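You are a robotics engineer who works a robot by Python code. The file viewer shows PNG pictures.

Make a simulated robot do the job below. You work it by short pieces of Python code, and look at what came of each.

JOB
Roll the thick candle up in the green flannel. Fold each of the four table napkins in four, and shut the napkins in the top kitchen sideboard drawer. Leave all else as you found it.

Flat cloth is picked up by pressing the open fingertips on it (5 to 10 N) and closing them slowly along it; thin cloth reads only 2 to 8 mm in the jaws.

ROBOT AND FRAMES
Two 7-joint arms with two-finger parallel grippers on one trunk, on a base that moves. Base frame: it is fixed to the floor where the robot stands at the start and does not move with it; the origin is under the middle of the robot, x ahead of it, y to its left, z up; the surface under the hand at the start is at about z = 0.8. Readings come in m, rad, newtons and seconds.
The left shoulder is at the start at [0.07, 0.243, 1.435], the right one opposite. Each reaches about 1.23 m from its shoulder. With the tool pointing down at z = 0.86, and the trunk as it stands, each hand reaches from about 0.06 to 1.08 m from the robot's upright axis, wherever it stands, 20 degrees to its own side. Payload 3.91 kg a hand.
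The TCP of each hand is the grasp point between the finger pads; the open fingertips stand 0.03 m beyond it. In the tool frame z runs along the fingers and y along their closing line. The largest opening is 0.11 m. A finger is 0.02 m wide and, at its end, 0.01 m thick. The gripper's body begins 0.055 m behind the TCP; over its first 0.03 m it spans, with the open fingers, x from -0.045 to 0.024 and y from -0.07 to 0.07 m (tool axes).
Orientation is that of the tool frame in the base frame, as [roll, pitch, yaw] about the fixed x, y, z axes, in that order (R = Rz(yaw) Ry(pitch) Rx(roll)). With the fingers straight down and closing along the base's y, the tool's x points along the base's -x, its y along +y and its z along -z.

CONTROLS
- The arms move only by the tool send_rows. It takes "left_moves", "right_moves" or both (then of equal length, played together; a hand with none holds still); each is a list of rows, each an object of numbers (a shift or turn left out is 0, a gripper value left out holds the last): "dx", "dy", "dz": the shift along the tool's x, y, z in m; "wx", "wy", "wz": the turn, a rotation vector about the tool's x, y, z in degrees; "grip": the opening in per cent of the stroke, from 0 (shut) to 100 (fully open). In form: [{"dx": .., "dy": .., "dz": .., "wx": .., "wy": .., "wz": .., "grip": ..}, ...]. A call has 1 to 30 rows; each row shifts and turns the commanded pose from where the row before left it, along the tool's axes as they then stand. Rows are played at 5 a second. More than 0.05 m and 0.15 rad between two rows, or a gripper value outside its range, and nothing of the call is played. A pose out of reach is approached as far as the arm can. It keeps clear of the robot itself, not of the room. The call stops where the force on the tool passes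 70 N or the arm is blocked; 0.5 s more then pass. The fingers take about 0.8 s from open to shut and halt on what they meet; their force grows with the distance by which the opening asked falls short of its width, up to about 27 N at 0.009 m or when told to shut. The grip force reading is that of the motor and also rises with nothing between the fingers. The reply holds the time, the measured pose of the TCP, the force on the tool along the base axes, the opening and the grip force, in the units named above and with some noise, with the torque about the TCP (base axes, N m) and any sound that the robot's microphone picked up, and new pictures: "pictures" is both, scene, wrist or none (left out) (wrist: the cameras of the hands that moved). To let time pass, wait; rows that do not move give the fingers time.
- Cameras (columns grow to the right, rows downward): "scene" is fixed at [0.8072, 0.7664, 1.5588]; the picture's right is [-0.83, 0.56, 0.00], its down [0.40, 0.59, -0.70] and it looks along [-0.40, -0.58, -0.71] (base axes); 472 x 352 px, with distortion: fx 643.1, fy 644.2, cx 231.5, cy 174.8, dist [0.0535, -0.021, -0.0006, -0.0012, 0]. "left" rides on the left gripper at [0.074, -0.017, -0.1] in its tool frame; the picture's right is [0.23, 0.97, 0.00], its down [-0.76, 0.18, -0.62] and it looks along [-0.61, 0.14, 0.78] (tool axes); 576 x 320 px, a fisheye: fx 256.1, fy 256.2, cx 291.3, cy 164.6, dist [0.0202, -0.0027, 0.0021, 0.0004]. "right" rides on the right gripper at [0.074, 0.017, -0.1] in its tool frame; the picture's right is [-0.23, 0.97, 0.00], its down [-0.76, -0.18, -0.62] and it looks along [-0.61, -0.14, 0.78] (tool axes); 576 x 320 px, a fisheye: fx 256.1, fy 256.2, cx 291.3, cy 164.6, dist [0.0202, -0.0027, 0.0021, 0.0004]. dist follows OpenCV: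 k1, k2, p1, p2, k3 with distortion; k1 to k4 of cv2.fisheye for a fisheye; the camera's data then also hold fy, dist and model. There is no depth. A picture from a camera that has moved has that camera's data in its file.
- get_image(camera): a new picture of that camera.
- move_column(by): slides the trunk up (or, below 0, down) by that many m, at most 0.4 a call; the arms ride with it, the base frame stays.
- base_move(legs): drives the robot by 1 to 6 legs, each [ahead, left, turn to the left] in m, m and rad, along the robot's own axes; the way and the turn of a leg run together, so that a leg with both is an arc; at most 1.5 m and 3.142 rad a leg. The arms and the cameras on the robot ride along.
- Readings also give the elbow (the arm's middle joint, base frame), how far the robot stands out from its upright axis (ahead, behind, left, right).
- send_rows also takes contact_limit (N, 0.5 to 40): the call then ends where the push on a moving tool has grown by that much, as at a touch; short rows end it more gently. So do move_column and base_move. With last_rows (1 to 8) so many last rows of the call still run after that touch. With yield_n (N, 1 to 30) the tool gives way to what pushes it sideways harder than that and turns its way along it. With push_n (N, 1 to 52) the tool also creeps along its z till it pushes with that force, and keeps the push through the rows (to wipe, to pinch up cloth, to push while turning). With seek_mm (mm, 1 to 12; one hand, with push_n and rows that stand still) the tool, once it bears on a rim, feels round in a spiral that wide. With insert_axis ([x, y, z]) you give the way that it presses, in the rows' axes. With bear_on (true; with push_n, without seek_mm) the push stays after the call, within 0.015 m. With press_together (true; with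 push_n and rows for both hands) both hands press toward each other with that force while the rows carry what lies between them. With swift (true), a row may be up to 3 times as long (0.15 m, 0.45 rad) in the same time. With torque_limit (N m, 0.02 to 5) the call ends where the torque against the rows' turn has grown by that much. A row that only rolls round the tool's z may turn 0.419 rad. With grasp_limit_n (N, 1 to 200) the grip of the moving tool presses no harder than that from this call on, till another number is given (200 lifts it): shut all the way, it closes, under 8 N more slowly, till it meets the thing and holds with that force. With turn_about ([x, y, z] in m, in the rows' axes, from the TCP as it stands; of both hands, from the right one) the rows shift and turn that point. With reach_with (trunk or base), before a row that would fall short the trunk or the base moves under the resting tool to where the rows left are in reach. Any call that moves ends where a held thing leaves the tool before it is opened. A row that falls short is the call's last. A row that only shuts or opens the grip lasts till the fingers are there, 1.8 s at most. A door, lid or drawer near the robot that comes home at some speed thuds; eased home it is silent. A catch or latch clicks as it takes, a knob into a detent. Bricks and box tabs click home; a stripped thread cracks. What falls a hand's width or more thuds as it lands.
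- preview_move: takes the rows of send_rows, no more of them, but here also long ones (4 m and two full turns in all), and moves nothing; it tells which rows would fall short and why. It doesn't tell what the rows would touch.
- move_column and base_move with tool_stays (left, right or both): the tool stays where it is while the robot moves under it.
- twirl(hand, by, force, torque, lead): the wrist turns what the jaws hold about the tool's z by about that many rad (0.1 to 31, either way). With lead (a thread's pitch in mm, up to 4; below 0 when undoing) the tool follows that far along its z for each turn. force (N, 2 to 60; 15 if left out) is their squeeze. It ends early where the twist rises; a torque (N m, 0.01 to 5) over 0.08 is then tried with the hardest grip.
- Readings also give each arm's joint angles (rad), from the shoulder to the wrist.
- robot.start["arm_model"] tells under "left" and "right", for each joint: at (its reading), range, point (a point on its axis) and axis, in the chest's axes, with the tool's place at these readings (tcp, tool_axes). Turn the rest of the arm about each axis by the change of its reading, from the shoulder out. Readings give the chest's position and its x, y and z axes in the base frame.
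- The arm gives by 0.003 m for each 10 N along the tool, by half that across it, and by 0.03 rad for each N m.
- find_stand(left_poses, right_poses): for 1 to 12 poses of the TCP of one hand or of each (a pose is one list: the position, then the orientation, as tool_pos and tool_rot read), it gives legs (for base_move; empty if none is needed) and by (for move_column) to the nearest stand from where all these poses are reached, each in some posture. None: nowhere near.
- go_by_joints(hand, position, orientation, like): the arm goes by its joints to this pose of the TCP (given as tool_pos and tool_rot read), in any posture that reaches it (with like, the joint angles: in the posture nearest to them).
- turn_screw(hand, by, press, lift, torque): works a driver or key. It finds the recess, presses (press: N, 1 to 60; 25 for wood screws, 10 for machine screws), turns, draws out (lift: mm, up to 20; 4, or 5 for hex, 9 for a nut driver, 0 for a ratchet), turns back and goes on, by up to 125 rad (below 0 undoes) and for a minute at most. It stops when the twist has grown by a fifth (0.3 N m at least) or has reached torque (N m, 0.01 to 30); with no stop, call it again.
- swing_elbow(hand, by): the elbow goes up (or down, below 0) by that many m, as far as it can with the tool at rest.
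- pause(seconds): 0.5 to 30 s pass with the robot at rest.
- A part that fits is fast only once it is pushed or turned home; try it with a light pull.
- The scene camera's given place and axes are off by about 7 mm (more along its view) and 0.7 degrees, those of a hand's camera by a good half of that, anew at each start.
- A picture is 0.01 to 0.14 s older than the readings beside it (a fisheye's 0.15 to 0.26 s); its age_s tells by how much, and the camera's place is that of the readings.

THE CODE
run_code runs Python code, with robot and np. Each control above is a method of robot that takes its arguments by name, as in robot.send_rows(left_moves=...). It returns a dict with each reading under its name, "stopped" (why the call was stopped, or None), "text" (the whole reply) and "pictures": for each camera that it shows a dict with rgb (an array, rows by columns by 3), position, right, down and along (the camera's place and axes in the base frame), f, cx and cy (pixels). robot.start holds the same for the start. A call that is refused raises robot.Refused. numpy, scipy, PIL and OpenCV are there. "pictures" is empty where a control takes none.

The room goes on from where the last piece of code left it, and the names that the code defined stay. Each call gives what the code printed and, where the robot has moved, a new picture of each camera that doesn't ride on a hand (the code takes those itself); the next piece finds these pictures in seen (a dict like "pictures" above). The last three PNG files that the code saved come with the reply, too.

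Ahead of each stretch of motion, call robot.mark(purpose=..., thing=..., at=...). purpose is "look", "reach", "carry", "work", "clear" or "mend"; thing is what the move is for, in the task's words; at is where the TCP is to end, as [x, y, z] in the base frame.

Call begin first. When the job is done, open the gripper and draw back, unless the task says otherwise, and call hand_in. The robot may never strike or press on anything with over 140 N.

Request:
begin()

```text
The code runs in /workdir/runs/start0.
t: 0.0
left_tool_pos: [0.4769, 0.5588, 1.0963]
left_tool_rot: [-3.142, -0.002, -3.14]
left_wrist_force: [0.0, 0.0, 0.0]
left_moment: [0.0, 0.0, 0.0]
left_finger_gap: 0.11
left_grip_force: 0.0
left_joint angles: [-0.515, 1.197, 0.408, 2.231, 1.225, -1.66, 0.476]
left_elbow: [0.009, 0.751, 1.258]
right_tool_pos: [0.7847, -0.0654, 1.1085]
right_tool_rot: [-3.14, 0.0, 3.142]
right_wrist_force: [0.0, 0.0, 0.0]
right_moment: [0.0, 0.0, 0.0]
right_finger_gap: 0.11
right_grip_force: 0.1
right_joint angles: [0.833, 0.367, -0.787, 1.712, 0.876, -2.016, 0.899]
right_elbow: [0.468, -0.412, 1.108]
trunk travel left (down, up): [-0.88, 0.06]
robot x, y, heading: [0.0036, -0.001, 0.002]
stands out: [0.85, 0.27, 0.85, 0.5]
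chest position: [0.01, 0.0049, 1.4343]
chest axes: [[1.0, 0.0, -0.007], [0.0, 1.0, -0.0034], [0.007, 0.0034, 1.0]]
at 0 s; pictures: scene
```

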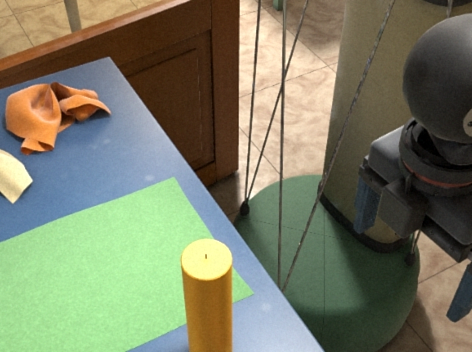

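```python
import json
from PIL import Image
print(robot.start.keys())
print(robot.start['text'])
print(robot.start['arm_model'])
def save(p,name,s=2):
    im=Image.fromarray(p['rgb'])
    im=im.resize((im.width*s,im.height*s),Image.LANCZOS)
    im.save(name)
P={}
for c in ['scene','left','right']:
    r=robot.get_image(camera=c)
    P[c]=r['pictures'][c]
    print({k:v for k,v in P[c].items() if k!='rgb'})
    save(P[c],c+'.png')
```

```text
dict_keys(['stopped', 'text', 't', 'left_tool_pos', 'left_tool_rot', 'left_wrist_force', 'left_moment', 'left_finger_gap', 'left_grip_force', 'left_joint angles', 'left_elbow', 'right_tool_pos', 'right_tool_rot', 'right_wrist_force', 'right_moment', 'right_finger_gap', 'right_grip_force', 'right_joint angles', 'right_elbow', 'trunk travel left (down, up)', 'robot x, y, heading', 'stands out', 'chest position', 'chest axes', 'pictures', 'arm_model'])
t: 0.0
left_tool_pos: [0.4769, 0.5588, 1.0963]
left_tool_rot: [-3.142, -0.002, -3.14]
left_wrist_force: [0.0, 0.0, 0.0]
left_moment: [0.0, 0.0, 0.0]
left_finger_gap: 0.11
left_grip_force: 0.0
left_joint angles: [-0.515, 1.197, 0.408, 2.231, 1.225, -1.66, 0.476]
left_elbow: [0.009, 0.751, 1.258]
right_tool_pos: [0.7847, -0.0654, 1.1085]
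right_tool_rot: [-3.14, 0.0, 3.142]
right_wrist_force: [0.0, 0.0, 0.0]
right_moment: [0.0, 0.0, 0.0]
right_finger_gap: 0.11
right_grip_force: 0.1
right_joint angles: [0.833, 0.367, -0.787, 1.712, 0.876, -2.016, 0.899]
right_elbow: [0.468, -0.412, 1.108]
trunk travel left (down, up): [-0.88, 0.06]
robot x, y, heading: [0.0036, -0.001, 0.002]
stands out: [0.85, 0.27, 0.85, 0.5]
chest position: [0.01, 0.0049, 1.4343]
chest axes: [[1.0, 0.0, -0.007], [0.0, 1.0, -0.0034], [0.007, 0.0034, 1.0]]
{'left': {'at': [-0.51435, 1.1966, 0.40876, 2.23071, 1.22609, -1.66033, 0.47595], 'range': [[-1.15192, 2.96706], [-0.40143, 2.56563], [-2.56563, 2.56563], [0.03491, 2.51327], [-2.86234, 2.86234], [-2.00713, 2.00713], [-3.00197, 3.00197]], 'point': [[0.06, 0.151, 0.0017], [0.06, 0.2376, 0.002], [0.0312, 0.3888, -0.0494], [0.0004, 0.747, -0.1736], [0.1588, 0.7048, -0.1701], [0.459, 0.5499, -0.137], [0.4597, 0.5503, -0.192]], 'axis': [[0.0, -1.0, -0.0034], [0.874, 0.0017, -0.4859], [0.1776, -0.9319, 0.3163], [-0.0677, -0.3322, -0.9408], [-0.8845, 0.4562, -0.0975], [-0.4573, -0.8892, -0.0123], [-0.0128, -0.0073, 0.9999]], 'slides': [False, False, False, False, False, False, False], 'tcp': [0.4615, 0.5513, -0.327], 'tool_axes': [[-0.9999, -0.0009, -0.0128], [-0.001, 1.0, 0.0073], [0.0128, 0.0073, -0.9999]]}, 'right': {'at': [0.83165, 0.36669, -0.78697, 1.71234, 0.8765, -2.01655, 0.89832], 'range': [[-1.15192, 2.96706], [-0.40143, 2.56563], [-2.56563, 2.56563], [0.03491, 2.51327], [-2.86234, 2.86234], [-2.00713, 2.00713], [-3.00197, 3.00197]], 'point': [[0.06, -0.1607, 0.0006], [0.06, -0.2474, 0.0003], [0.1726, -0.3052, -0.1011], [0.46, -0.4156, -0.3245], [0.5778, -0.3128, -0.275], [0.7666, -0.0739, -0.1248], [0.7673, -0.0737, -0.1798]], 'axis': [[0.0, -1.0, -0.0034], [-0.6684, 0.0025, -0.7438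], [0.6944, -0.3563, -0.6252], [0.2852, -0.6614, 0.6937], [0.5561, 0.7037, 0.4423], [0.7824, -0.6227, 0.007], [0.0132, 0.0053, -0.9999]], 'slides': [False, False, False, False, False, False, False], 'tcp': [0.7691, -0.0729, -0.3148], 'tool_axes': [[-0.9999, -0.0002, -0.0132], [-0.0003, 1.0, 0.0053], [0.0132, 0.0053, -0.9999]]}}
{'position': array([0.8072, 0.7664, 1.5588]), 'right': array([-0.8266,  0.5627,  0.    ]), 'down': array([ 0.4005,  0.5883, -0.7025]), 'along': array([-0.3953, -0.5807, -0.7117]), 'f': 643.1, 'cx': 231.5, 'cy': 174.8, 'fy': 644.2, 'dist': array([ 0.0535, -0.021 , -0.0006, -0.0012,  0.    ]), 'model': 'radial', 'age_s': 0.054}
{'position': array([0.4039, 0.54  , 1.1952]), 'right': array([-0.2292,  0.9733,  0.0021]), 'down': array([0.7613, 0.1779, 0.6235]), 'along': array([ 0.6066,  0.1446, -0.7818]), 'f': 256.1, 'cx': 291.3, 'cy': 164.6, 'fy': 256.2, 'dist': array([ 0.0202, -0.0027,  0.0021,  0.0004]), 'model': 'fisheye', 'age_s': 0.228}
{'position': array([ 0.7129, -0.0477,  1.209 ]), 'right': array([2.259e-01, 9.741e-01, 3.000e-04]), 'down': array([ 0.7614, -0.1768,  0.6237]), 'along': array([ 0.6075, -0.1406, -0.7817]), 'f': 256.1, 'cx': 291.3, 'cy': 164.6, 'fy': 256.2, 'dist': array([ 0.0202, -0.0027,  0.0021,  0.0004]), 'model': 'fisheye', 'age_s': 0.182}
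at 0 s; pictures: scene.png, left.png, right.png
```

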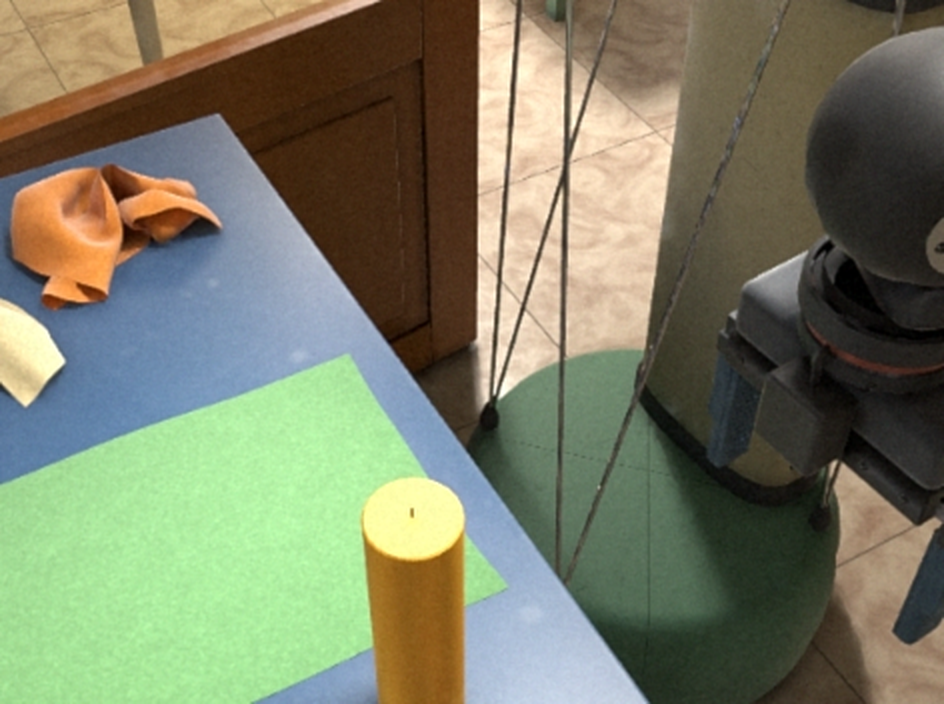

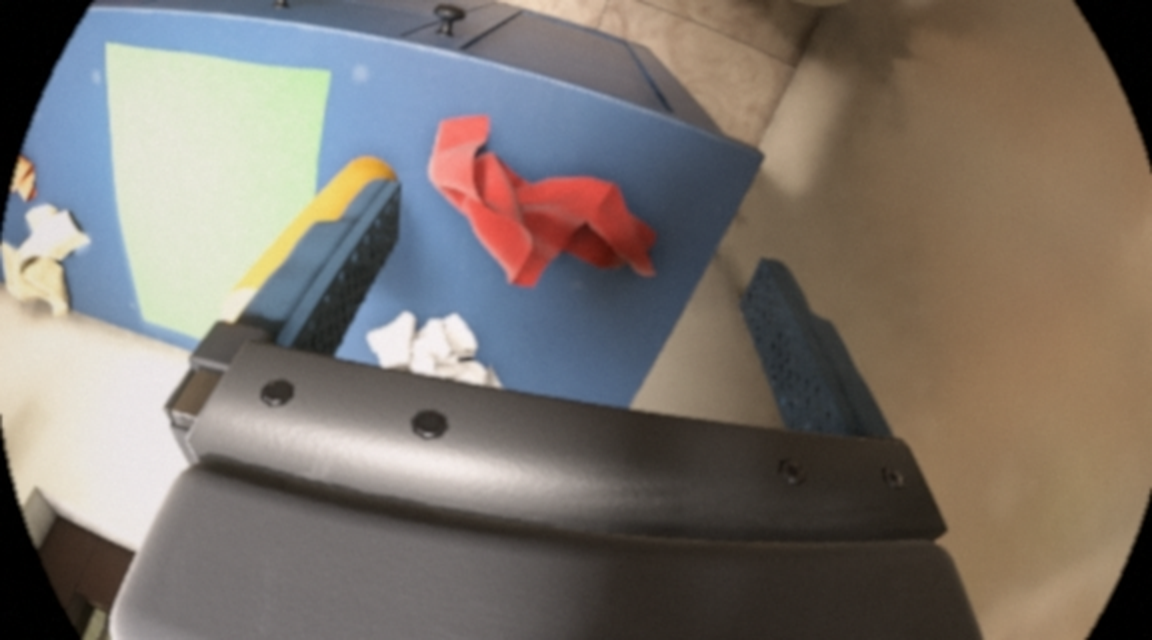

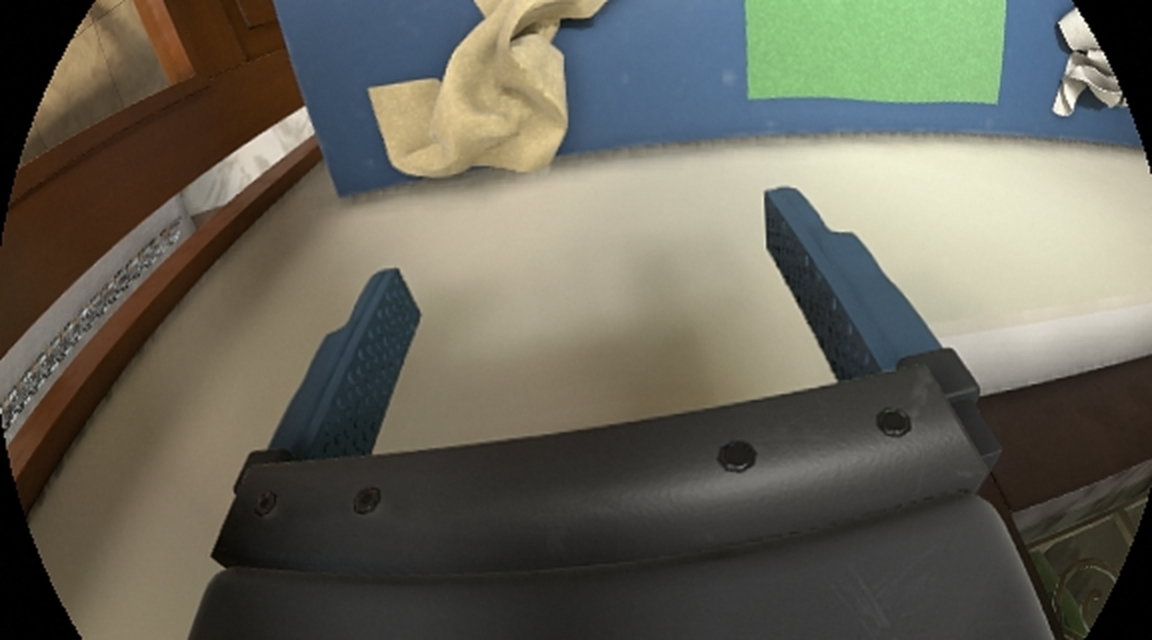

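```python
import cv2
from scipy.spatial.transform import Rotation as Rot
from PIL import ImageDraw
def proj(p,X):
    X=np.asarray(X,float); sh=X.shape[:-1]; X=X.reshape(-1,3)
    d=X-p['position']
    x=d@p['right']; y=d@p['down']; z=d@p['along']
    k=p['dist']
    if p['model']=='fisheye':
        r=np.hypot(x,y); th=np.arctan2(r,z)
        td=th*(1+k[0]*th**2+k[1]*th**4+k[2]*th**6+k[3]*th**8)
        s=td/np.maximum(r,1e-9); u=x*s; v=y*s
        bad=th>1.35
    else:
        a=x/z;b=y/z;r2=a*a+b*b
        g=1+k[0]*r2+k[1]*r2**2+k[4]*r2**3
        u=a*g+2*k[2]*a*b+k[3]*(r2+2*a*a); v=b*g+k[2]*(r2+2*b*b)+2*k[3]*a*b
        bad=(z<=0)|(r2>1)
    U=np.stack([u*p['f']+p['cx'],v*p['fy']+p['cy']],-1)
    U[bad]=-1000
    return U.reshape(*sh,2)
def ray(p,u,v):
    K=np.array([[p['f'],0,p['cx']],[0,p['fy'],p['cy']],[0,0,1.]])
    if p['model']=='fisheye':
        a=(u-p['cx'])/p['f'];b=(v-p['cy'])/p['fy'];td=np.hypot(a,b);th=td;k=p['dist']
        for i in range(20): th=td/(1+k[0]*th**2+k[1]*th**4+k[2]*th**6+k[3]*th**8)
        s=np.sin(th)/max(td,1e-9); c=np.array([a*s,b*s,np.cos(th)])
    else:
        q=cv2.undistortPoints(np.array([[[u,v]]],float),K,p['dist'])[0,0]; c=np.array([q[0],q[1],1.]);c/=np.linalg.norm(c)
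    return c[0]*p['right']+c[1]*p['down']+c[2]*p['along']
def onz(p,u,v,z=0.8):
    d=ray(p,u,v); return p['position']+d*(z-p['position'][2])/d[2]
def tri(obs):
    A=np.zeros((3,3));b=np.zeros(3)
    for p,u,v in obs:
        d=ray(p,u,v);M=np.eye(3)-np.outer(d,d);A+=M;b+=M@p['position']
    X=np.linalg.solve(A,b)
    return X,[np.round(proj(p,X)-[u,v],1) for p,u,v in obs]
def top(p,name=None,xr=(0.2,0.9),yr=(-0.35,0.85),z=0.8,ppm=1000,grid=0.05,marks=()):
    # up = +x, left = +y
    H=int((xr[1]-xr[0])*ppm);W=int((yr[1]-yr[0])*ppm)
    xs=xr[1]-(np.arange(H)+.5)/ppm; ys=yr[1]-(np.arange(W)+.5)/ppm
    G=np.stack([*np.meshgrid(xs,ys,indexing='ij'),np.full((H,W),z)],-1)
    U=proj(p,G).astype(np.float32)
    im=cv2.remap(p['rgb'],U[...,0],U[...,1],cv2.INTER_CUBIC)
    if name is None: return im
    I=Image.fromarray(im);D=ImageDraw.Draw(I,'RGBA')
    if grid:
        for x in np.arange(np.ceil(xr[0]/grid),np.floor(xr[1]/grid)+1)*grid:
            r=(xr[1]-x)*ppm;D.line([(0,r),(W,r)],fill=(255,255,255,60));D.text((2,r-11),'%.2f'%x,fill=(255,255,0,255))
        for y in np.arange(np.ceil(yr[0]/grid),np.floor(yr[1]/grid)+1)*grid:
            c=(yr[1]-y)*ppm;D.line([(c,0),(c,H)],fill=(255,255,255,60));D.text((c+2,2),'%.2f'%y,fill=(255,255,0,255))
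    for m in marks:
        c=(yr[1]-m[1])*ppm;r=(xr[1]-m[0])*ppm;D.ellipse([c-3,r-3,c+3,r+3],outline=(255,0,255,255))
    I.save(name)
for c in P: top(P[c],'t_'+c+'.png')
```

```text
at 0 s; pictures: t_scene.png, t_left.png, t_right.png
```

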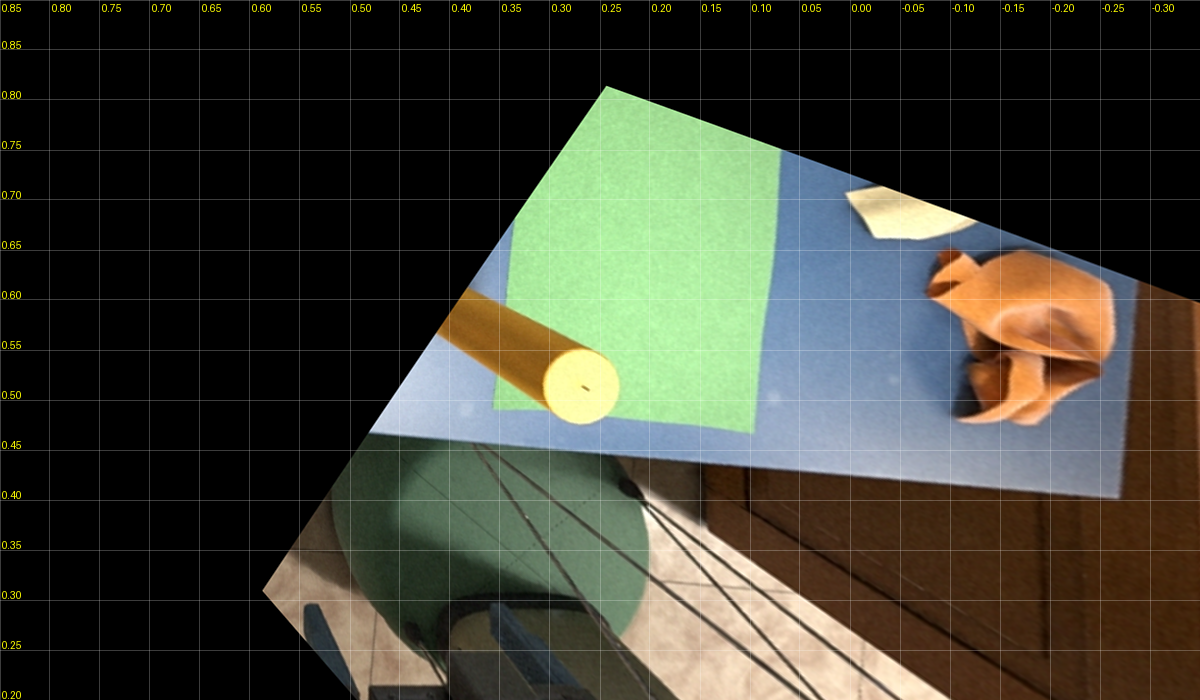

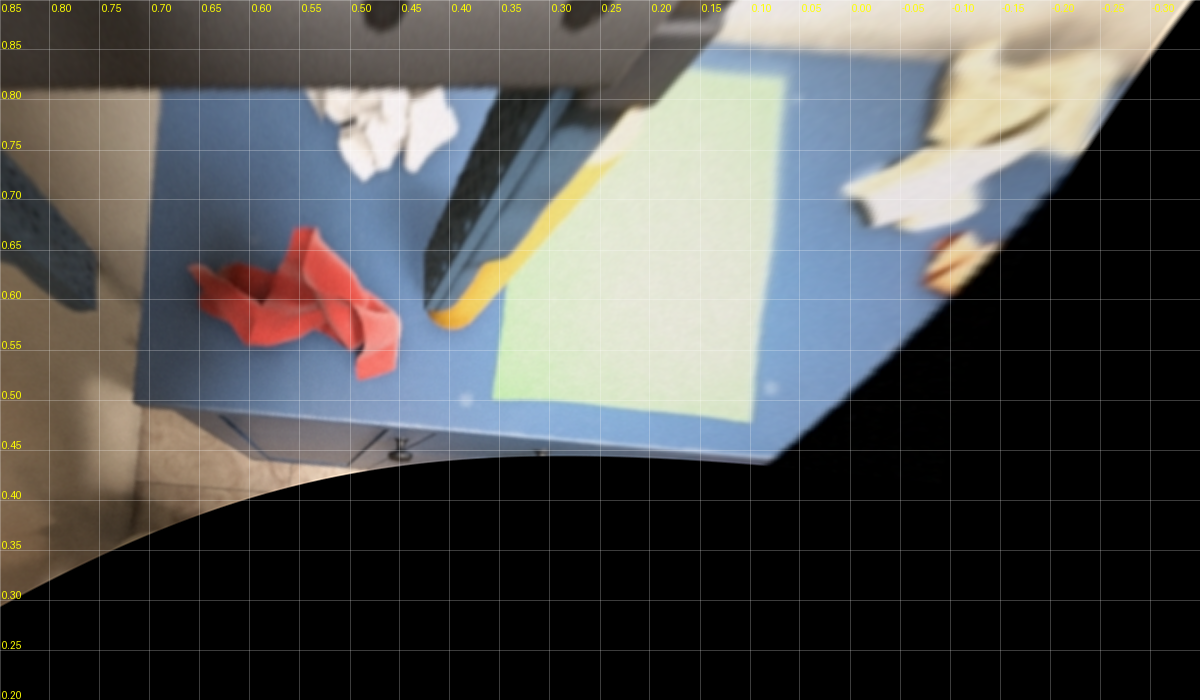

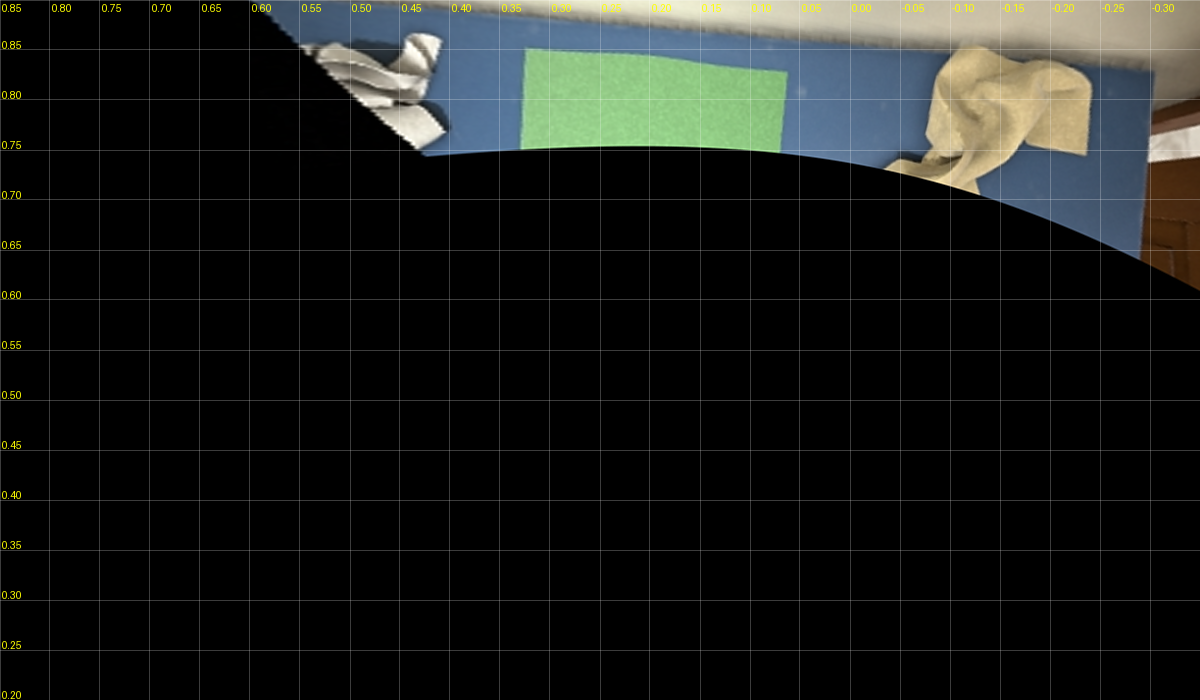

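```python
import time
np.set_printoptions(precision=4,suppress=True,linewidth=150)
S,L,R=P['scene'],P['left'],P['right']
print('door bottom edge',onz(S,238,171,0.01),onz(S,208,186,0.01))
print('green leg',onz(S,277,9,0))
print('thing left',onz(L,405,2,0.0), 'floor/wall',onz(L,400,35,0),onz(L,385,68,0))
print('table corners',onz(S,109.5,57),onz(S,322,351),onz(L,382,77),onz(R,169,98))
# wall plane
def onplane(p,u,v,p0,n):
    d=ray(p,u,v);return p['position']+d*((np.array(p0)-p['position'])@n)/(d@n)
U_=np.array([0.9954,-0.096,0]);V_=np.array([0.096,0.9954,0])
w0=onz(R,400,67);print('wall',w0)
print('frame',onplane(R,491,199,w0,U_),onplane(R,575,178,w0,U_),onplane(L,20,245,w0,U_),onplane(L,65,275,w0,U_))
print('door hinge side',onplane(R,160,80,w0,U_),onplane(R,10,258,w0,U_))
def crop(p,name,box,s=5):
    im=Image.fromarray(p['rgb']).crop(box);im=im.resize((im.width*s,im.height*s),Image.BICUBIC);im.save(name)
crop(S,'a.png',(150,220,270,352),6)
crop(L,'b.png',(90,50,230,190),6)
```

```text
door bottom edge [-0.0815 -0.4999  0.01  ] [ 0.041  -0.4981  0.01  ]
green leg [-0.824  -1.2621  0.    ]
thing left [0.2915 1.0483 0.    ] floor/wall [0.4514 1.082  0.    ] [0.634 1.071 0.   ]
table corners [ 0.4015 -0.2657  0.8   ] [0.4693 0.4795 0.8   ] [0.4963 0.7166 0.8   ] [ 0.8278 -0.3046  0.8   ]
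wall [0.8656 0.107  0.8   ]
frame [0.8625 0.0747 1.1033] [0.8744 0.1985 1.1025] [0.8607 0.0565 1.0489] [0.8744 0.1984 1.0629]
door hinge side [ 0.8169 -0.3977  0.6547] [ 0.8172 -0.3953  1.1508]
at 0 s; pictures: a.png, b.png
```

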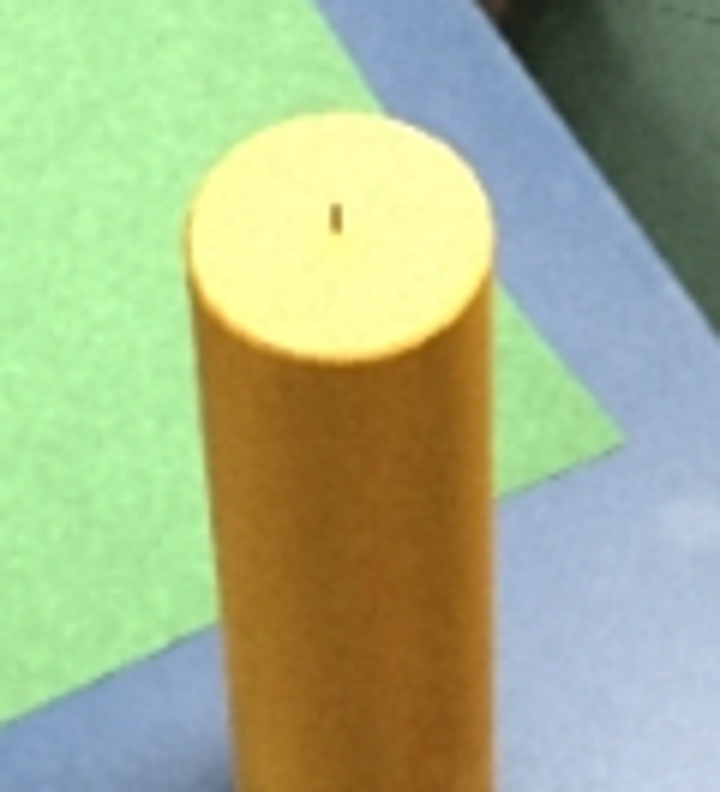

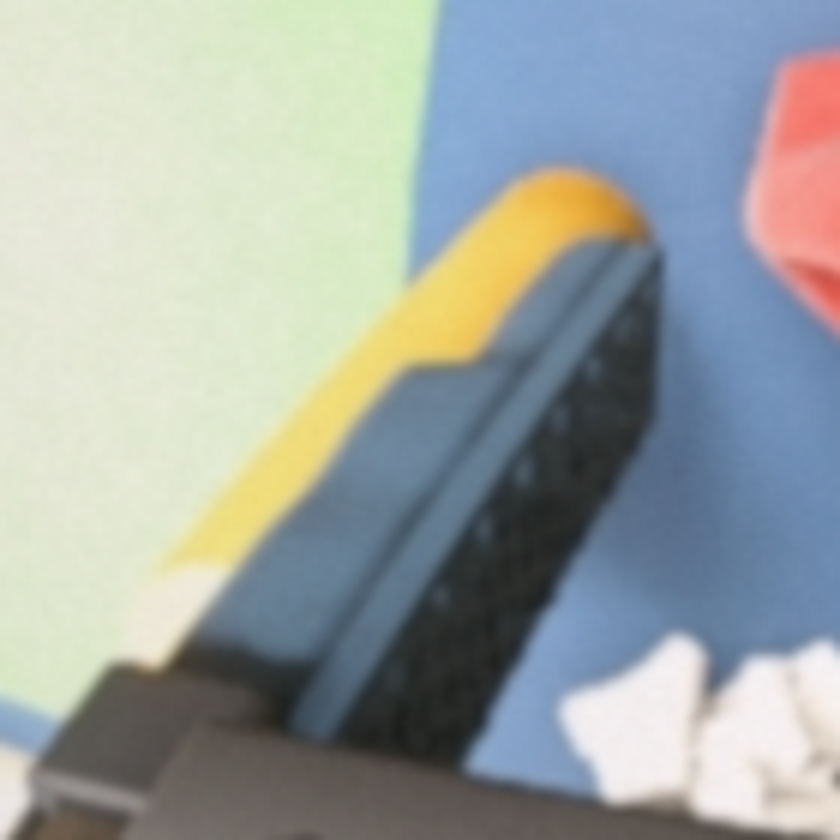

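```python
O_=np.array([0.449,0.2255,0.8]); RF=np.stack([U_,V_,[0,0,1]],1)
RF=Rot.from_euler('z',-0.0961).as_matrix(); U_=RF[:,0];V_=RF[:,1]
def W(p): return O_+RF@np.asarray(p,float)      # sideboard frame -> base
def F(p): return RF.T@(np.asarray(p,float)-O_)
last=robot.start
def upd(r):
    global last
    last=r; return r
def pose(h,r=None):
    r=r or last
    return F(r[h+'_tool_pos']), RF.T@Rot.from_euler('xyz',r[h+'_tool_rot']).as_matrix()
def ori(z,x):
    z=np.array(z,float);z/=np.linalg.norm(z);x=np.array(x,float);x-=z*(x@z);x/=np.linalg.norm(x)
    return np.stack([x,np.cross(z,x),z],1)
def rot(ax,deg): 
    ax=np.array(ax,float);return Rot.from_rotvec(ax/np.linalg.norm(ax)*np.radians(deg)).as_matrix()
def down(yaw=0,tilt=0):
    # camera on the robot's side at yaw 0; tilt>0 points the fingers away from the camera side
    return rot([0,0,1],yaw)@rot([0,1,0],-tilt)@ori([0,0,-1],[-1,0,0])
def torows(p0,R0,path):
    rows=[]
    for p,Rm,g in path:
        d=R0.T@(p-p0);w=np.degrees(Rot.from_matrix(R0.T@Rm).as_rotvec())
        row=dict(dx=float(d[0]),dy=float(d[1]),dz=float(d[2]),wx=float(w[0]),wy=float(w[1]),wz=float(w[2]))
        if g is not None: row['grip']=float(np.clip(g/0.11*100,0,100))
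        rows.append(row);p0,R0=p,Rm
    return rows
def topF(p,name=None,ur=(-0.08,0.48),vr=(-0.55,0.55),z=0.0,ppm=1200,grid=0.05,marks=()):
    H=int((ur[1]-ur[0])*ppm);Wd=int((vr[1]-vr[0])*ppm)
    xs=ur[1]-(np.arange(H)+.5)/ppm; ys=vr[1]-(np.arange(Wd)+.5)/ppm
    G=np.stack([*np.meshgrid(xs,ys,indexing='ij'),np.full((H,Wd),z)],-1)@RF.T+O_
    U=proj(p,G).astype(np.float32)
    im=cv2.remap(p['rgb'],U[...,0],U[...,1],cv2.INTER_CUBIC)
    if name is None: return im
    I=Image.fromarray(im);D=ImageDraw.Draw(I,'RGBA')
    if grid:
        for x in np.arange(np.ceil(ur[0]/grid),np.floor(ur[1]/grid)+1)*grid:
            r=(ur[1]-x)*ppm;D.line([(0,r),(Wd,r)],fill=(255,255,255,50));D.text((2,r-11),'%.2f'%x,fill=(255,255,0,255))
        for y in np.arange(np.ceil(vr[0]/grid),np.floor(vr[1]/grid)+1)*grid:
            c=(vr[1]-y)*ppm;D.line([(c,0),(c,H)],fill=(255,255,255,50));D.text((c+2,2),'%.2f'%y,fill=(255,255,0,255))
    for m in marks:
        c=(vr[1]-m[1])*ppm;r=(ur[1]-m[0])*ppm;D.ellipse([c-3,r-3,c+3,r+3],outline=(255,0,255,255))
    I.save(name)
print(tri([(S,206,259.5),(L,90+ (215/6), 50+650/6)]))
print('candle base edge',F(onz(L,90+545/6,50+168/6)),F(onz(L,90+515/6,50+182/6)),F(onz(L,90+600/6,50+180/6)),F(onz(L,90+650/6,50+232/6)))
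for z in (0.98,0.99,1.0,1.01): print(z,F(onz(S,206.6,259.5,z)),np.linalg.norm(onz(S,181,259.5,z)-onz(S,232.3,259.5,z)))
p0,R0=pose('left')
r=robot.preview_move(left_moves=torows(p0,R0,[(np.array([0.13,0.3,0.25]),ori([0,-.87,-.5],[0,0,1]),None),(np.array([0.13,0.19,0.11]),ori([0,-.87,-.5],[0,0,1]),None),(np.array([0.13,0.0,0.03]),rot([1,0,0],90)@ori([0,-.87,-.5],[0,0,1]),None)]))
print(r)
```

```text
(array([0.5901, 0.397 , 0.997 ]), [array([-0.7, -1.5]), array([ 1.5, -0.2])])
candle base edge [0.1064 0.1753 0.    ] [0.1128 0.1667 0.    ] [0.106  0.1922 0.    ] [0.118  0.2092 0.    ]
0.98 [0.1183 0.175  0.18  ] 0.05734874553224409
0.99 [0.1215 0.1819 0.19  ] 0.05635792408213627
1.0 [0.1247 0.1887 0.2   ] 0.05536710263202839
1.01 [0.1279 0.1956 0.21  ] 0.05437628118192045
{'stopped': None, 'text': 'every row is in reach', 'every row is in reach': '', 'pictures': {}}
at 0 s; pictures: scene
```

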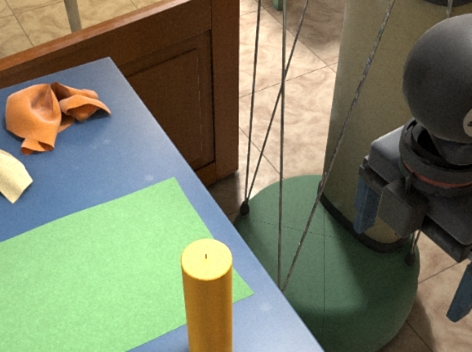

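```python
from scipy.spatial.transform import Slerp
PIC={}
def status(r=None):
    r=r or last
    print('t',r['t'],'stopped',r['stopped'])
    for h in ('left','right'):
        p,Rm=pose(h,r)
        print(h,'p',p,'z',Rm[:,2].round(2),'x',Rm[:,0].round(2),'gap',r[h+'_finger_gap'],'gf',r[h+'_grip_force'],'F',(RF.T@np.array(r[h+'_wrist_force'])).round(1),'elb',F(r[h+'_elbow']).round(2),'q',np.round(r[h+' _x'] if 0 else r[h+'_joint angles'],2))
    for k in r:
        if 'sound' in k or 'heard' in k: print(k,r[k])
def snap(*cs):
    for c in cs: PIC[c]=robot.get_image(camera=c)['pictures'][c]
    return [PIC[c] for c in cs]
robot.mark(purpose='reach',thing='thick candle',at=list(W([-0.06,0.48,0.3])))
t0=time.time()
r=upd(robot.base_move(legs=[[-0.098,0.193,-0.098]]))
print(r['text'],time.time()-t0)
status()
L1,R1=snap('left','right');save(L1,'l.png');save(R1,'r.png');topF(L1,'tl.png')
```

```text
t: 2.4
left_tool_pos: [0.4402, 0.7106, 1.0958]
left_tool_rot: [-3.14, -0.002, 3.049]
left_wrist_force: [-0.1, 0.1, -0.1]
left_moment: [-0.02, -0.01, -0.01]
left_finger_gap: 0.11
left_grip_force: 0.0
left_joint angles: [-0.517, 1.196, 0.412, 2.231, 1.227, -1.662, 0.475]
left_elbow: [-0.007, 0.944, 1.258]
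right_tool_pos: [0.6879, 0.0605, 1.1091]
right_tool_rot: [-3.138, 0.0, 3.047]
right_wrist_force: [0.4, 0.2, 0.3]
right_moment: [-0.02, 0.04, -0.01]
right_finger_gap: 0.11
right_grip_force: 0.1
right_joint angles: [0.833, 0.365, -0.789, 1.712, 0.876, -2.018, 0.899]
right_elbow: [0.341, -0.256, 1.108]
trunk travel left (down, up): [-0.88, 0.06]
robot x, y, heading: [-0.0911, 0.1942, -0.092]
stands out: [0.85, 0.27, 0.85, 0.5]
chest position: [-0.0766, 0.2028, 1.4343]
chest axes: [[0.9955, -0.0944, -0.0065], [0.0944, 0.9955, -0.0044], [0.0068, 0.0037, 1.0]] 1.7402009963989258
t 2.4 stopped None
left p [-0.0553  0.482   0.2958] z [-0. -0. -1.] x [-1. -0.  0.] gap 0.11 gf 0.0 F [-0.1  0.1 -0.1] elb [-0.52  0.67  0.46] q [-0.52  1.2   0.41  2.23  1.23 -1.66  0.48]
right p [ 0.2536 -0.1413  0.3091] z [ 0. -0. -1.] x [-1. -0.  0.] gap 0.11 gf 0.1 F [0.4 0.2 0.3] elb [-0.06 -0.49  0.31] q [ 0.83  0.36 -0.79  1.71  0.88 -2.02  0.9 ]
at 2 s; pictures: scene, l.png, r.png, tl.png
```

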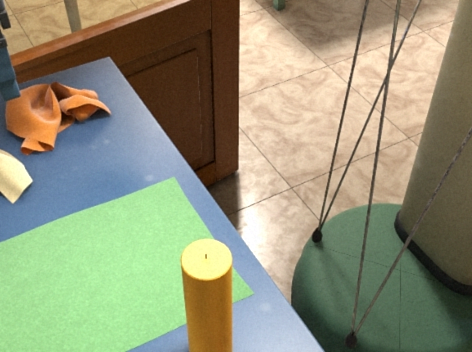

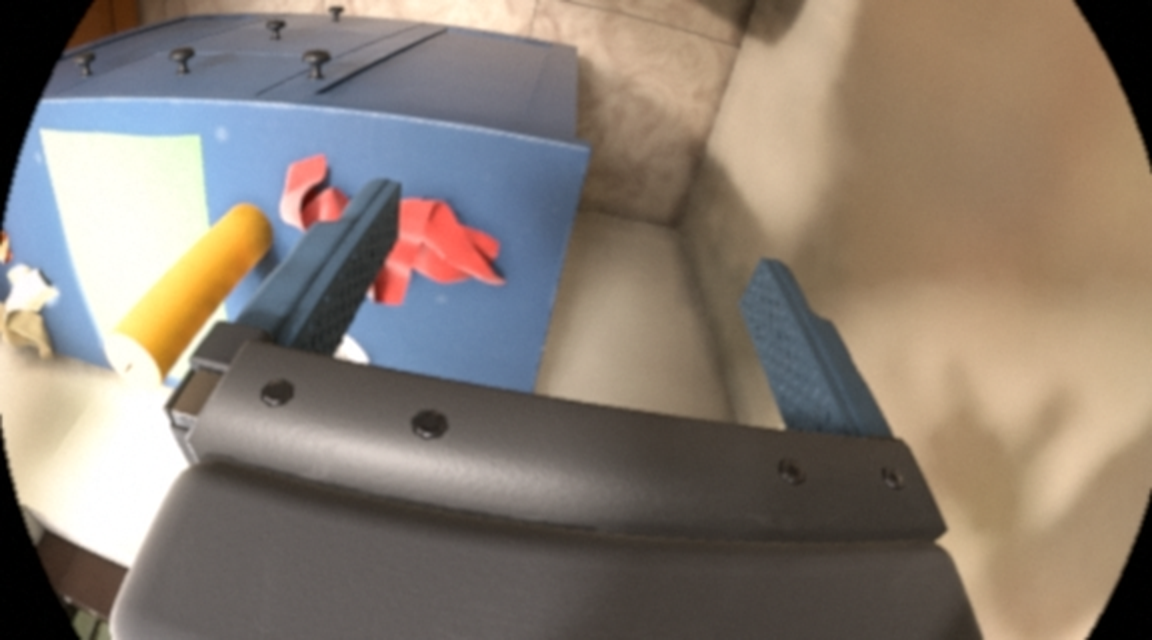

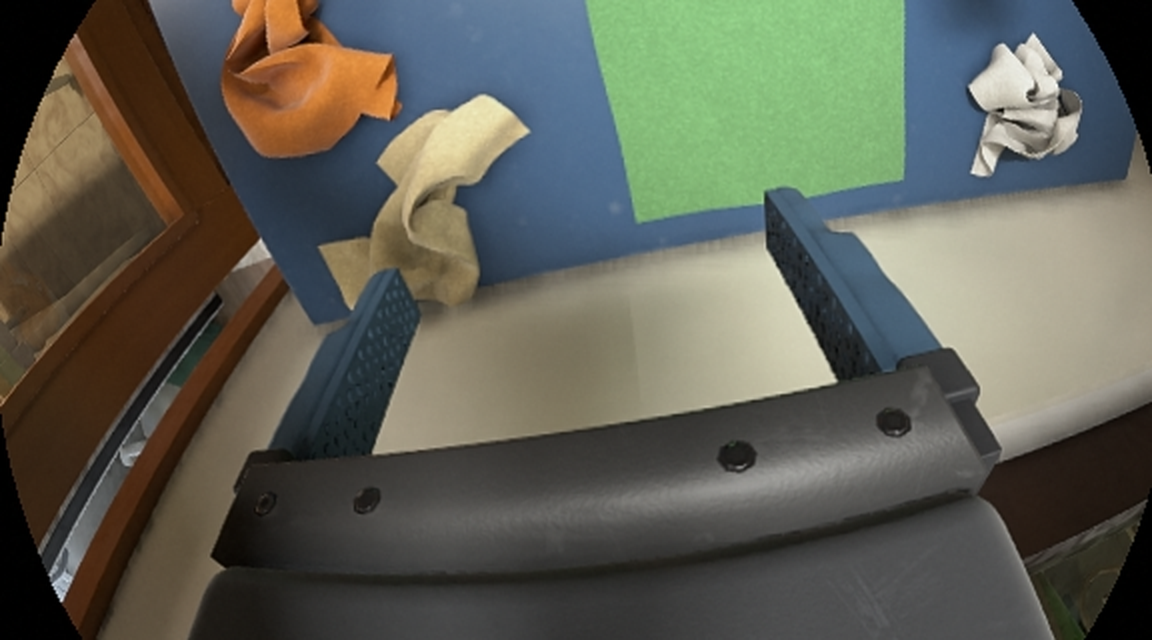

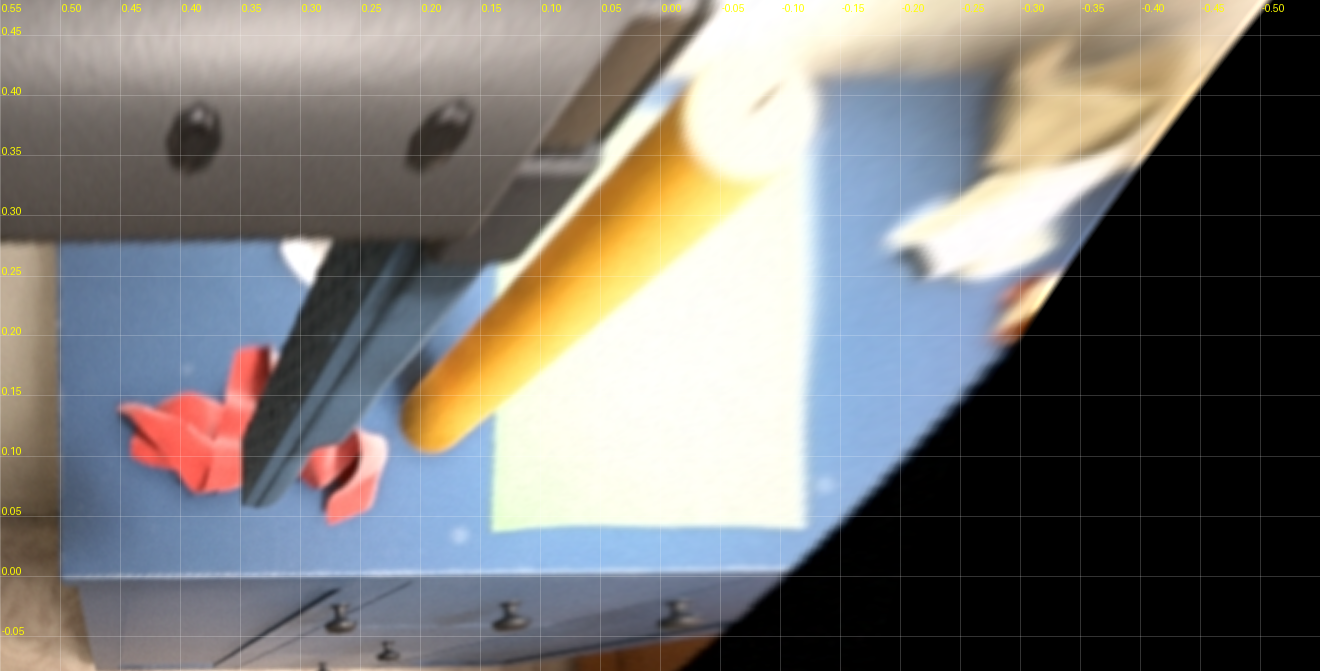

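```python
CMD={h:pose(h) for h in ('left','right')}
GR={'left':0.11,'right':0.11}
def build(wps,v=0.04,w=0.13,start=None):
    # wps: dict hand-> list of (p,R,g[,n]); None keeps the former value
    hands=list(wps);K=max(len(x) for x in wps.values())
    cur={h:(start or CMD)[h][:2]+(GR[h],) for h in hands};out={h:[] for h in hands}
    for k in range(K):
        n=1;tg={}
        for h in hands:
            wp=wps[h][k] if k<len(wps[h]) and wps[h][k] is not None else (None,None,None)
            p0,R0,g0=cur[h]
            p=p0 if wp[0] is None else np.array(wp[0],float);Rm=R0 if wp[1] is None else wp[1]
            g=g0 if len(wp)<3 or wp[2] is None else wp[2]
            tg[h]=(p,Rm,g)
            n=max(n,int(np.ceil(np.linalg.norm(p-p0)/v-1e-6)),int(np.ceil(Rot.from_matrix(R0.T@Rm).magnitude()/w-1e-6)),wp[3] if len(wp)>3 else 1)
        for h in hands:
            p0,R0,g0=cur[h];p,Rm,g=tg[h];rv=Rot.from_matrix(R0.T@Rm).as_rotvec()
            for i in range(1,n+1):
                s=i/n;out[h].append((p0+(p-p0)*s,R0@Rot.from_rotvec(rv*s).as_matrix(),g0+(g-g0)*s))
            cur[h]=tg[h]
    return out
def play(path,preview=False,quiet=False,**kw):
    hands=list(path);N=len(path[hands[0]])
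    if preview:
        st=max(1,int(np.ceil(N/30)));idx=list(range(N-1,-1,-st))[::-1]
        r=robot.preview_move(**{h+'_moves':torows(*CMD[h],[path[h][i] for i in idx]) for h in hands});print(N,'rows:',r['text']);return r
    nch=int(np.ceil(N/30));sz=int(np.ceil(N/nch))
    for a in range(0,N,sz):
        args={}
        for h in hands:
            seg=[];g0=GR[h]
            for p,Rm,g in path[h][a:a+sz]:
                if abs(g-g0)>=0.003 or (g!=g0 and (g==0 or g==path[h][-1][2] and abs(g-g0)>0.0015)): seg.append((p,Rm,g));g0=g
                else: seg.append((p,Rm,None))
            args[h+'_moves']=torows(*CMD[h],seg);GR[h]=g0
        r=upd(robot.send_rows(**args,**kw))
        for h in hands:
            tgt=path[h][min(a+sz,N)-1];m=pose(h)
            err=np.linalg.norm(m[0]-tgt[0]);ea=Rot.from_matrix(m[1].T@tgt[1]).magnitude()
            if err>0.003 or ea>0.025: print('  off',h,(m[0]-tgt[0]).round(4),round(ea,3))
            CMD[h]=m
        if r['stopped']: print('STOPPED',r['stopped']);break
    extra=[l for l in r['text'].split('\n') if not l.startswith(('t:','left_','right_','trunk travel','robot x','stands out','chest '))]
    if extra: print('  ',extra)
    if not quiet: status()
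    return r
def move(left=None,right=None,v=0.04,w=0.13,preview=False,**kw):
    wps={h:x for h,x in (('left',left),('right',right)) if x}
    return play(build(wps,v,w),preview,**kw)
Rc=down(-20,72)
cand=np.array([0.130,0.187,0.107])
pre=cand-0.10*Rc[:,2]
robot.mark(purpose='reach',thing='thick candle',at=list(W(cand)))
move(left=[(pre,Rc)],preview=True)
move(left=[(pre,Rc)])
L2,=snap('left');save(L2,'l.png')
for z in (0.05,0.1,0.15,0.2): print(proj(L2,W([0.130,0.187,z]))*2)
```

```text
11 rows: every row is in reach
   ["left joints allow a turn about the tool's z of: [4.887, -2.269]"]
t 5.6 stopped None
left p [0.0402 0.2182 0.1392] z [ 0.89 -0.33 -0.31] x [-0.29  0.11 -0.95] gap 0.11 gf 0.0 F [0.9 0.6 0.4] elb [-0.6   0.46  0.2 ] q [-0.4   0.59 -0.12  2.17  0.33 -0.38  0.15]
right p [ 0.2543 -0.1432  0.3084] z [-0. -0. -1.] x [-1. -0.  0.] gap 0.11 gf 0.0 F [-0.   0.1  0. ] elb [-0.06 -0.49  0.31] q [ 0.83  0.36 -0.79  1.71  0.87 -2.02  0.9 ]
[618.81    38.4879]
[591.9175 155.0276]
[566.2759 270.5605]
[543.9948 374.712 ]
at 6 s; pictures: scene, l.png
```

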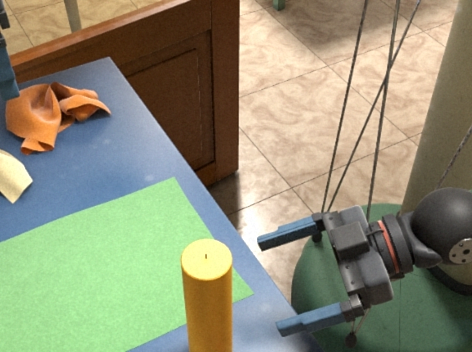

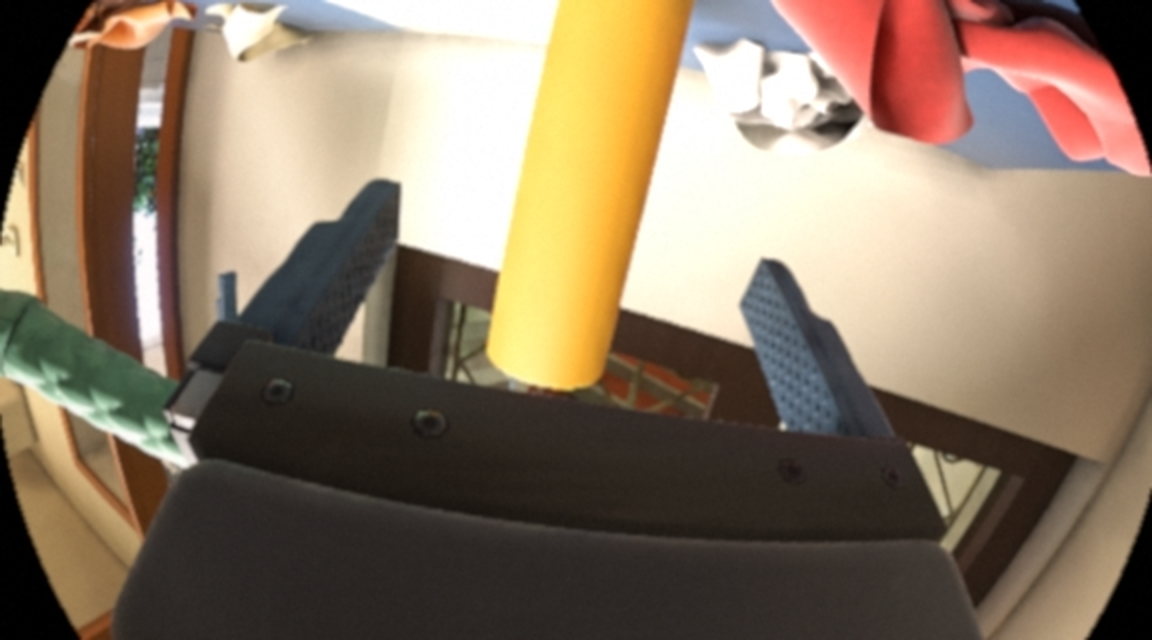

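```python
g=cand-0.012*Rc[:,2]
move(left=[(g,Rc,0.08,4)],quiet=True)
move(left=[(g,Rc,0.0,1)],grasp_limit_n=22)
Rg=pose('left')[1];pg=pose('left')[0]
ax_t=Rg.T@np.array([0,0,1.]); c_t=Rg.T@(np.array([0.130,0.187,0.1])-pg)
print(ax_t,c_t)
Rlay=ori([0,np.sin(np.radians(18)),-np.cos(np.radians(18))],[0,1,0]);print(Rlay@ax_t,Rlay@c_t)
play_=build({'left':[(pg+[0,0,0.04],Rc),(np.array([0.21,0.009,0.07]),Rlay)]})
play(play_,preview=True)
```

```text
["left joints allow a turn about the tool's z of: [5.061, -2.269]"]
   ["left joints allow a turn about the tool's z of: [5.061, -2.269]"]
t 7.9 stopped None
left p [0.1187 0.191  0.1106] z [ 0.89 -0.33 -0.31] x [-0.29  0.1  -0.95] gap 0.0552 gf 18.5 F [0.  0.7 0.3] elb [-0.53  0.43  0.17] q [-0.22  0.53 -0.22  2.02  0.33 -0.39  0.13]
right p [ 0.2542 -0.1429  0.3085] z [-0. -0. -1.] x [-1. -0.  0.] gap 0.11 gf 0.2 F [-0.1  0.3  0.2] elb [-0.06 -0.49  0.31] q [ 0.83  0.36 -0.79  1.71  0.87 -2.02  0.9 ]
[-0.9521 -0.0011 -0.3058] [0.0064 0.0001 0.0146]
[-0.0011 -1.     -0.0034] [ 0.0001  0.0106 -0.0119]
16 rows: every row is in reach
at 8 s; pictures: scene
```

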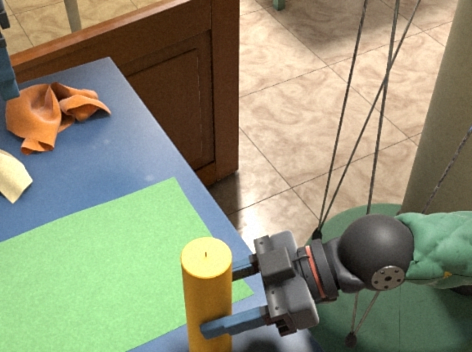

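```python
def mid(Ra,Rb,s): return Ra@Rot.from_rotvec(Rot.from_matrix(Ra.T@Rb).as_rotvec()*s).as_matrix()
def smooth(path,it=2):
    out={}
    for h,seq in path.items():
        Pp=np.array([CMD[h][0]]+[s[0] for s in seq]);Rs=[CMD[h][1]]+[s[1] for s in seq]
        for _ in range(it):
            Q=Pp.copy();Q[1:-1]=0.25*Pp[:-2]+0.5*Pp[1:-1]+0.25*Pp[2:];Pp=Q
            Rs=[Rs[0]]+[mid(Rs[i],mid(Rs[i-1],Rs[i+1],.5),.5) for i in range(1,len(Rs)-1)]+[Rs[-1]]
        out[h]=[(Pp[i+1],Rs[i+1],seq[i][2]) for i in range(len(seq))]
    return out
def move(left=None,right=None,v=0.04,w=0.13,preview=False,sm=1,**kw):
    wps={h:x for h,x in (('left',left),('right',right)) if x}
    return play(smooth(build(wps,v,w),sm),preview,**kw)
lay=np.array([0.21,-0.0016,0.043])
robot.mark(purpose='carry',thing='thick candle',at=list(W(lay)))
Lw=[(pg+[0,-0.005,0.04],Rc,None,2),([0.18,0.07,0.15],mid(Rc,Rlay,.55)),(lay+[0,0,0.06],Rlay),(lay+[0,0,0.015],Rlay,None,3)]
Rw=[([0.21,-0.18,0.305],None),([0.07,-0.26,0.28],down(10)),([0.02,-0.26,0.25],down(20),0.04)]
move(left=Lw,right=Rw,preview=True)
move(left=Lw,right=Rw)
L3,R3=snap('left','right');save(L3,'l.png');save(R3,'r.png');topF(R3,'tr.png')
```

```text
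21 rows: every row is in reach
  off left [-0.05    0.1085  0.0933] 1.197
  off right [0.0939 0.0235 0.0385] 0.237
STOPPED stopped in row 10 (right hand): the arm was blocked; the commanded pose is now the measured one
   ["left joints allow a turn about the tool's z of: [4.538, -2.443]", "right joints allow a turn about the tool's z of: [2.094, -4.014]", 'the right forearm leant on something, up to 20 N', 'stops so far: 1', 'stopped in row 10 (right hand): the arm was blocked; the commanded pose is now the measured one']
t 10.3 stopped stopped in row 10 (right hand): the arm was blocked; the commanded pose is now the measured one
left p [0.16   0.1069 0.1513] z [ 0.58 -0.32 -0.75] x [-0.44  0.65 -0.62] gap 0.0552 gf 20.9 F [ 0.5 -0.1 -4.7] elb [-0.33  0.49  0.22] q [ 0.23  0.69 -0.59  2.05  0.51 -1.08 -0.08]
right p [ 0.1139 -0.2365  0.2885] z [ 0. -0. -1.] x [-0.99 -0.11 -0.  ] gap 0.11 gf 0.0 F [0.2 0.5 0.2] elb [-0.12 -0.68  0.4 ] q [ 0.93  0.77 -1.11  2.08  1.16 -1.76  1.05]
at 10 s; pictures: scene, l.png, r.png, tr.png
```

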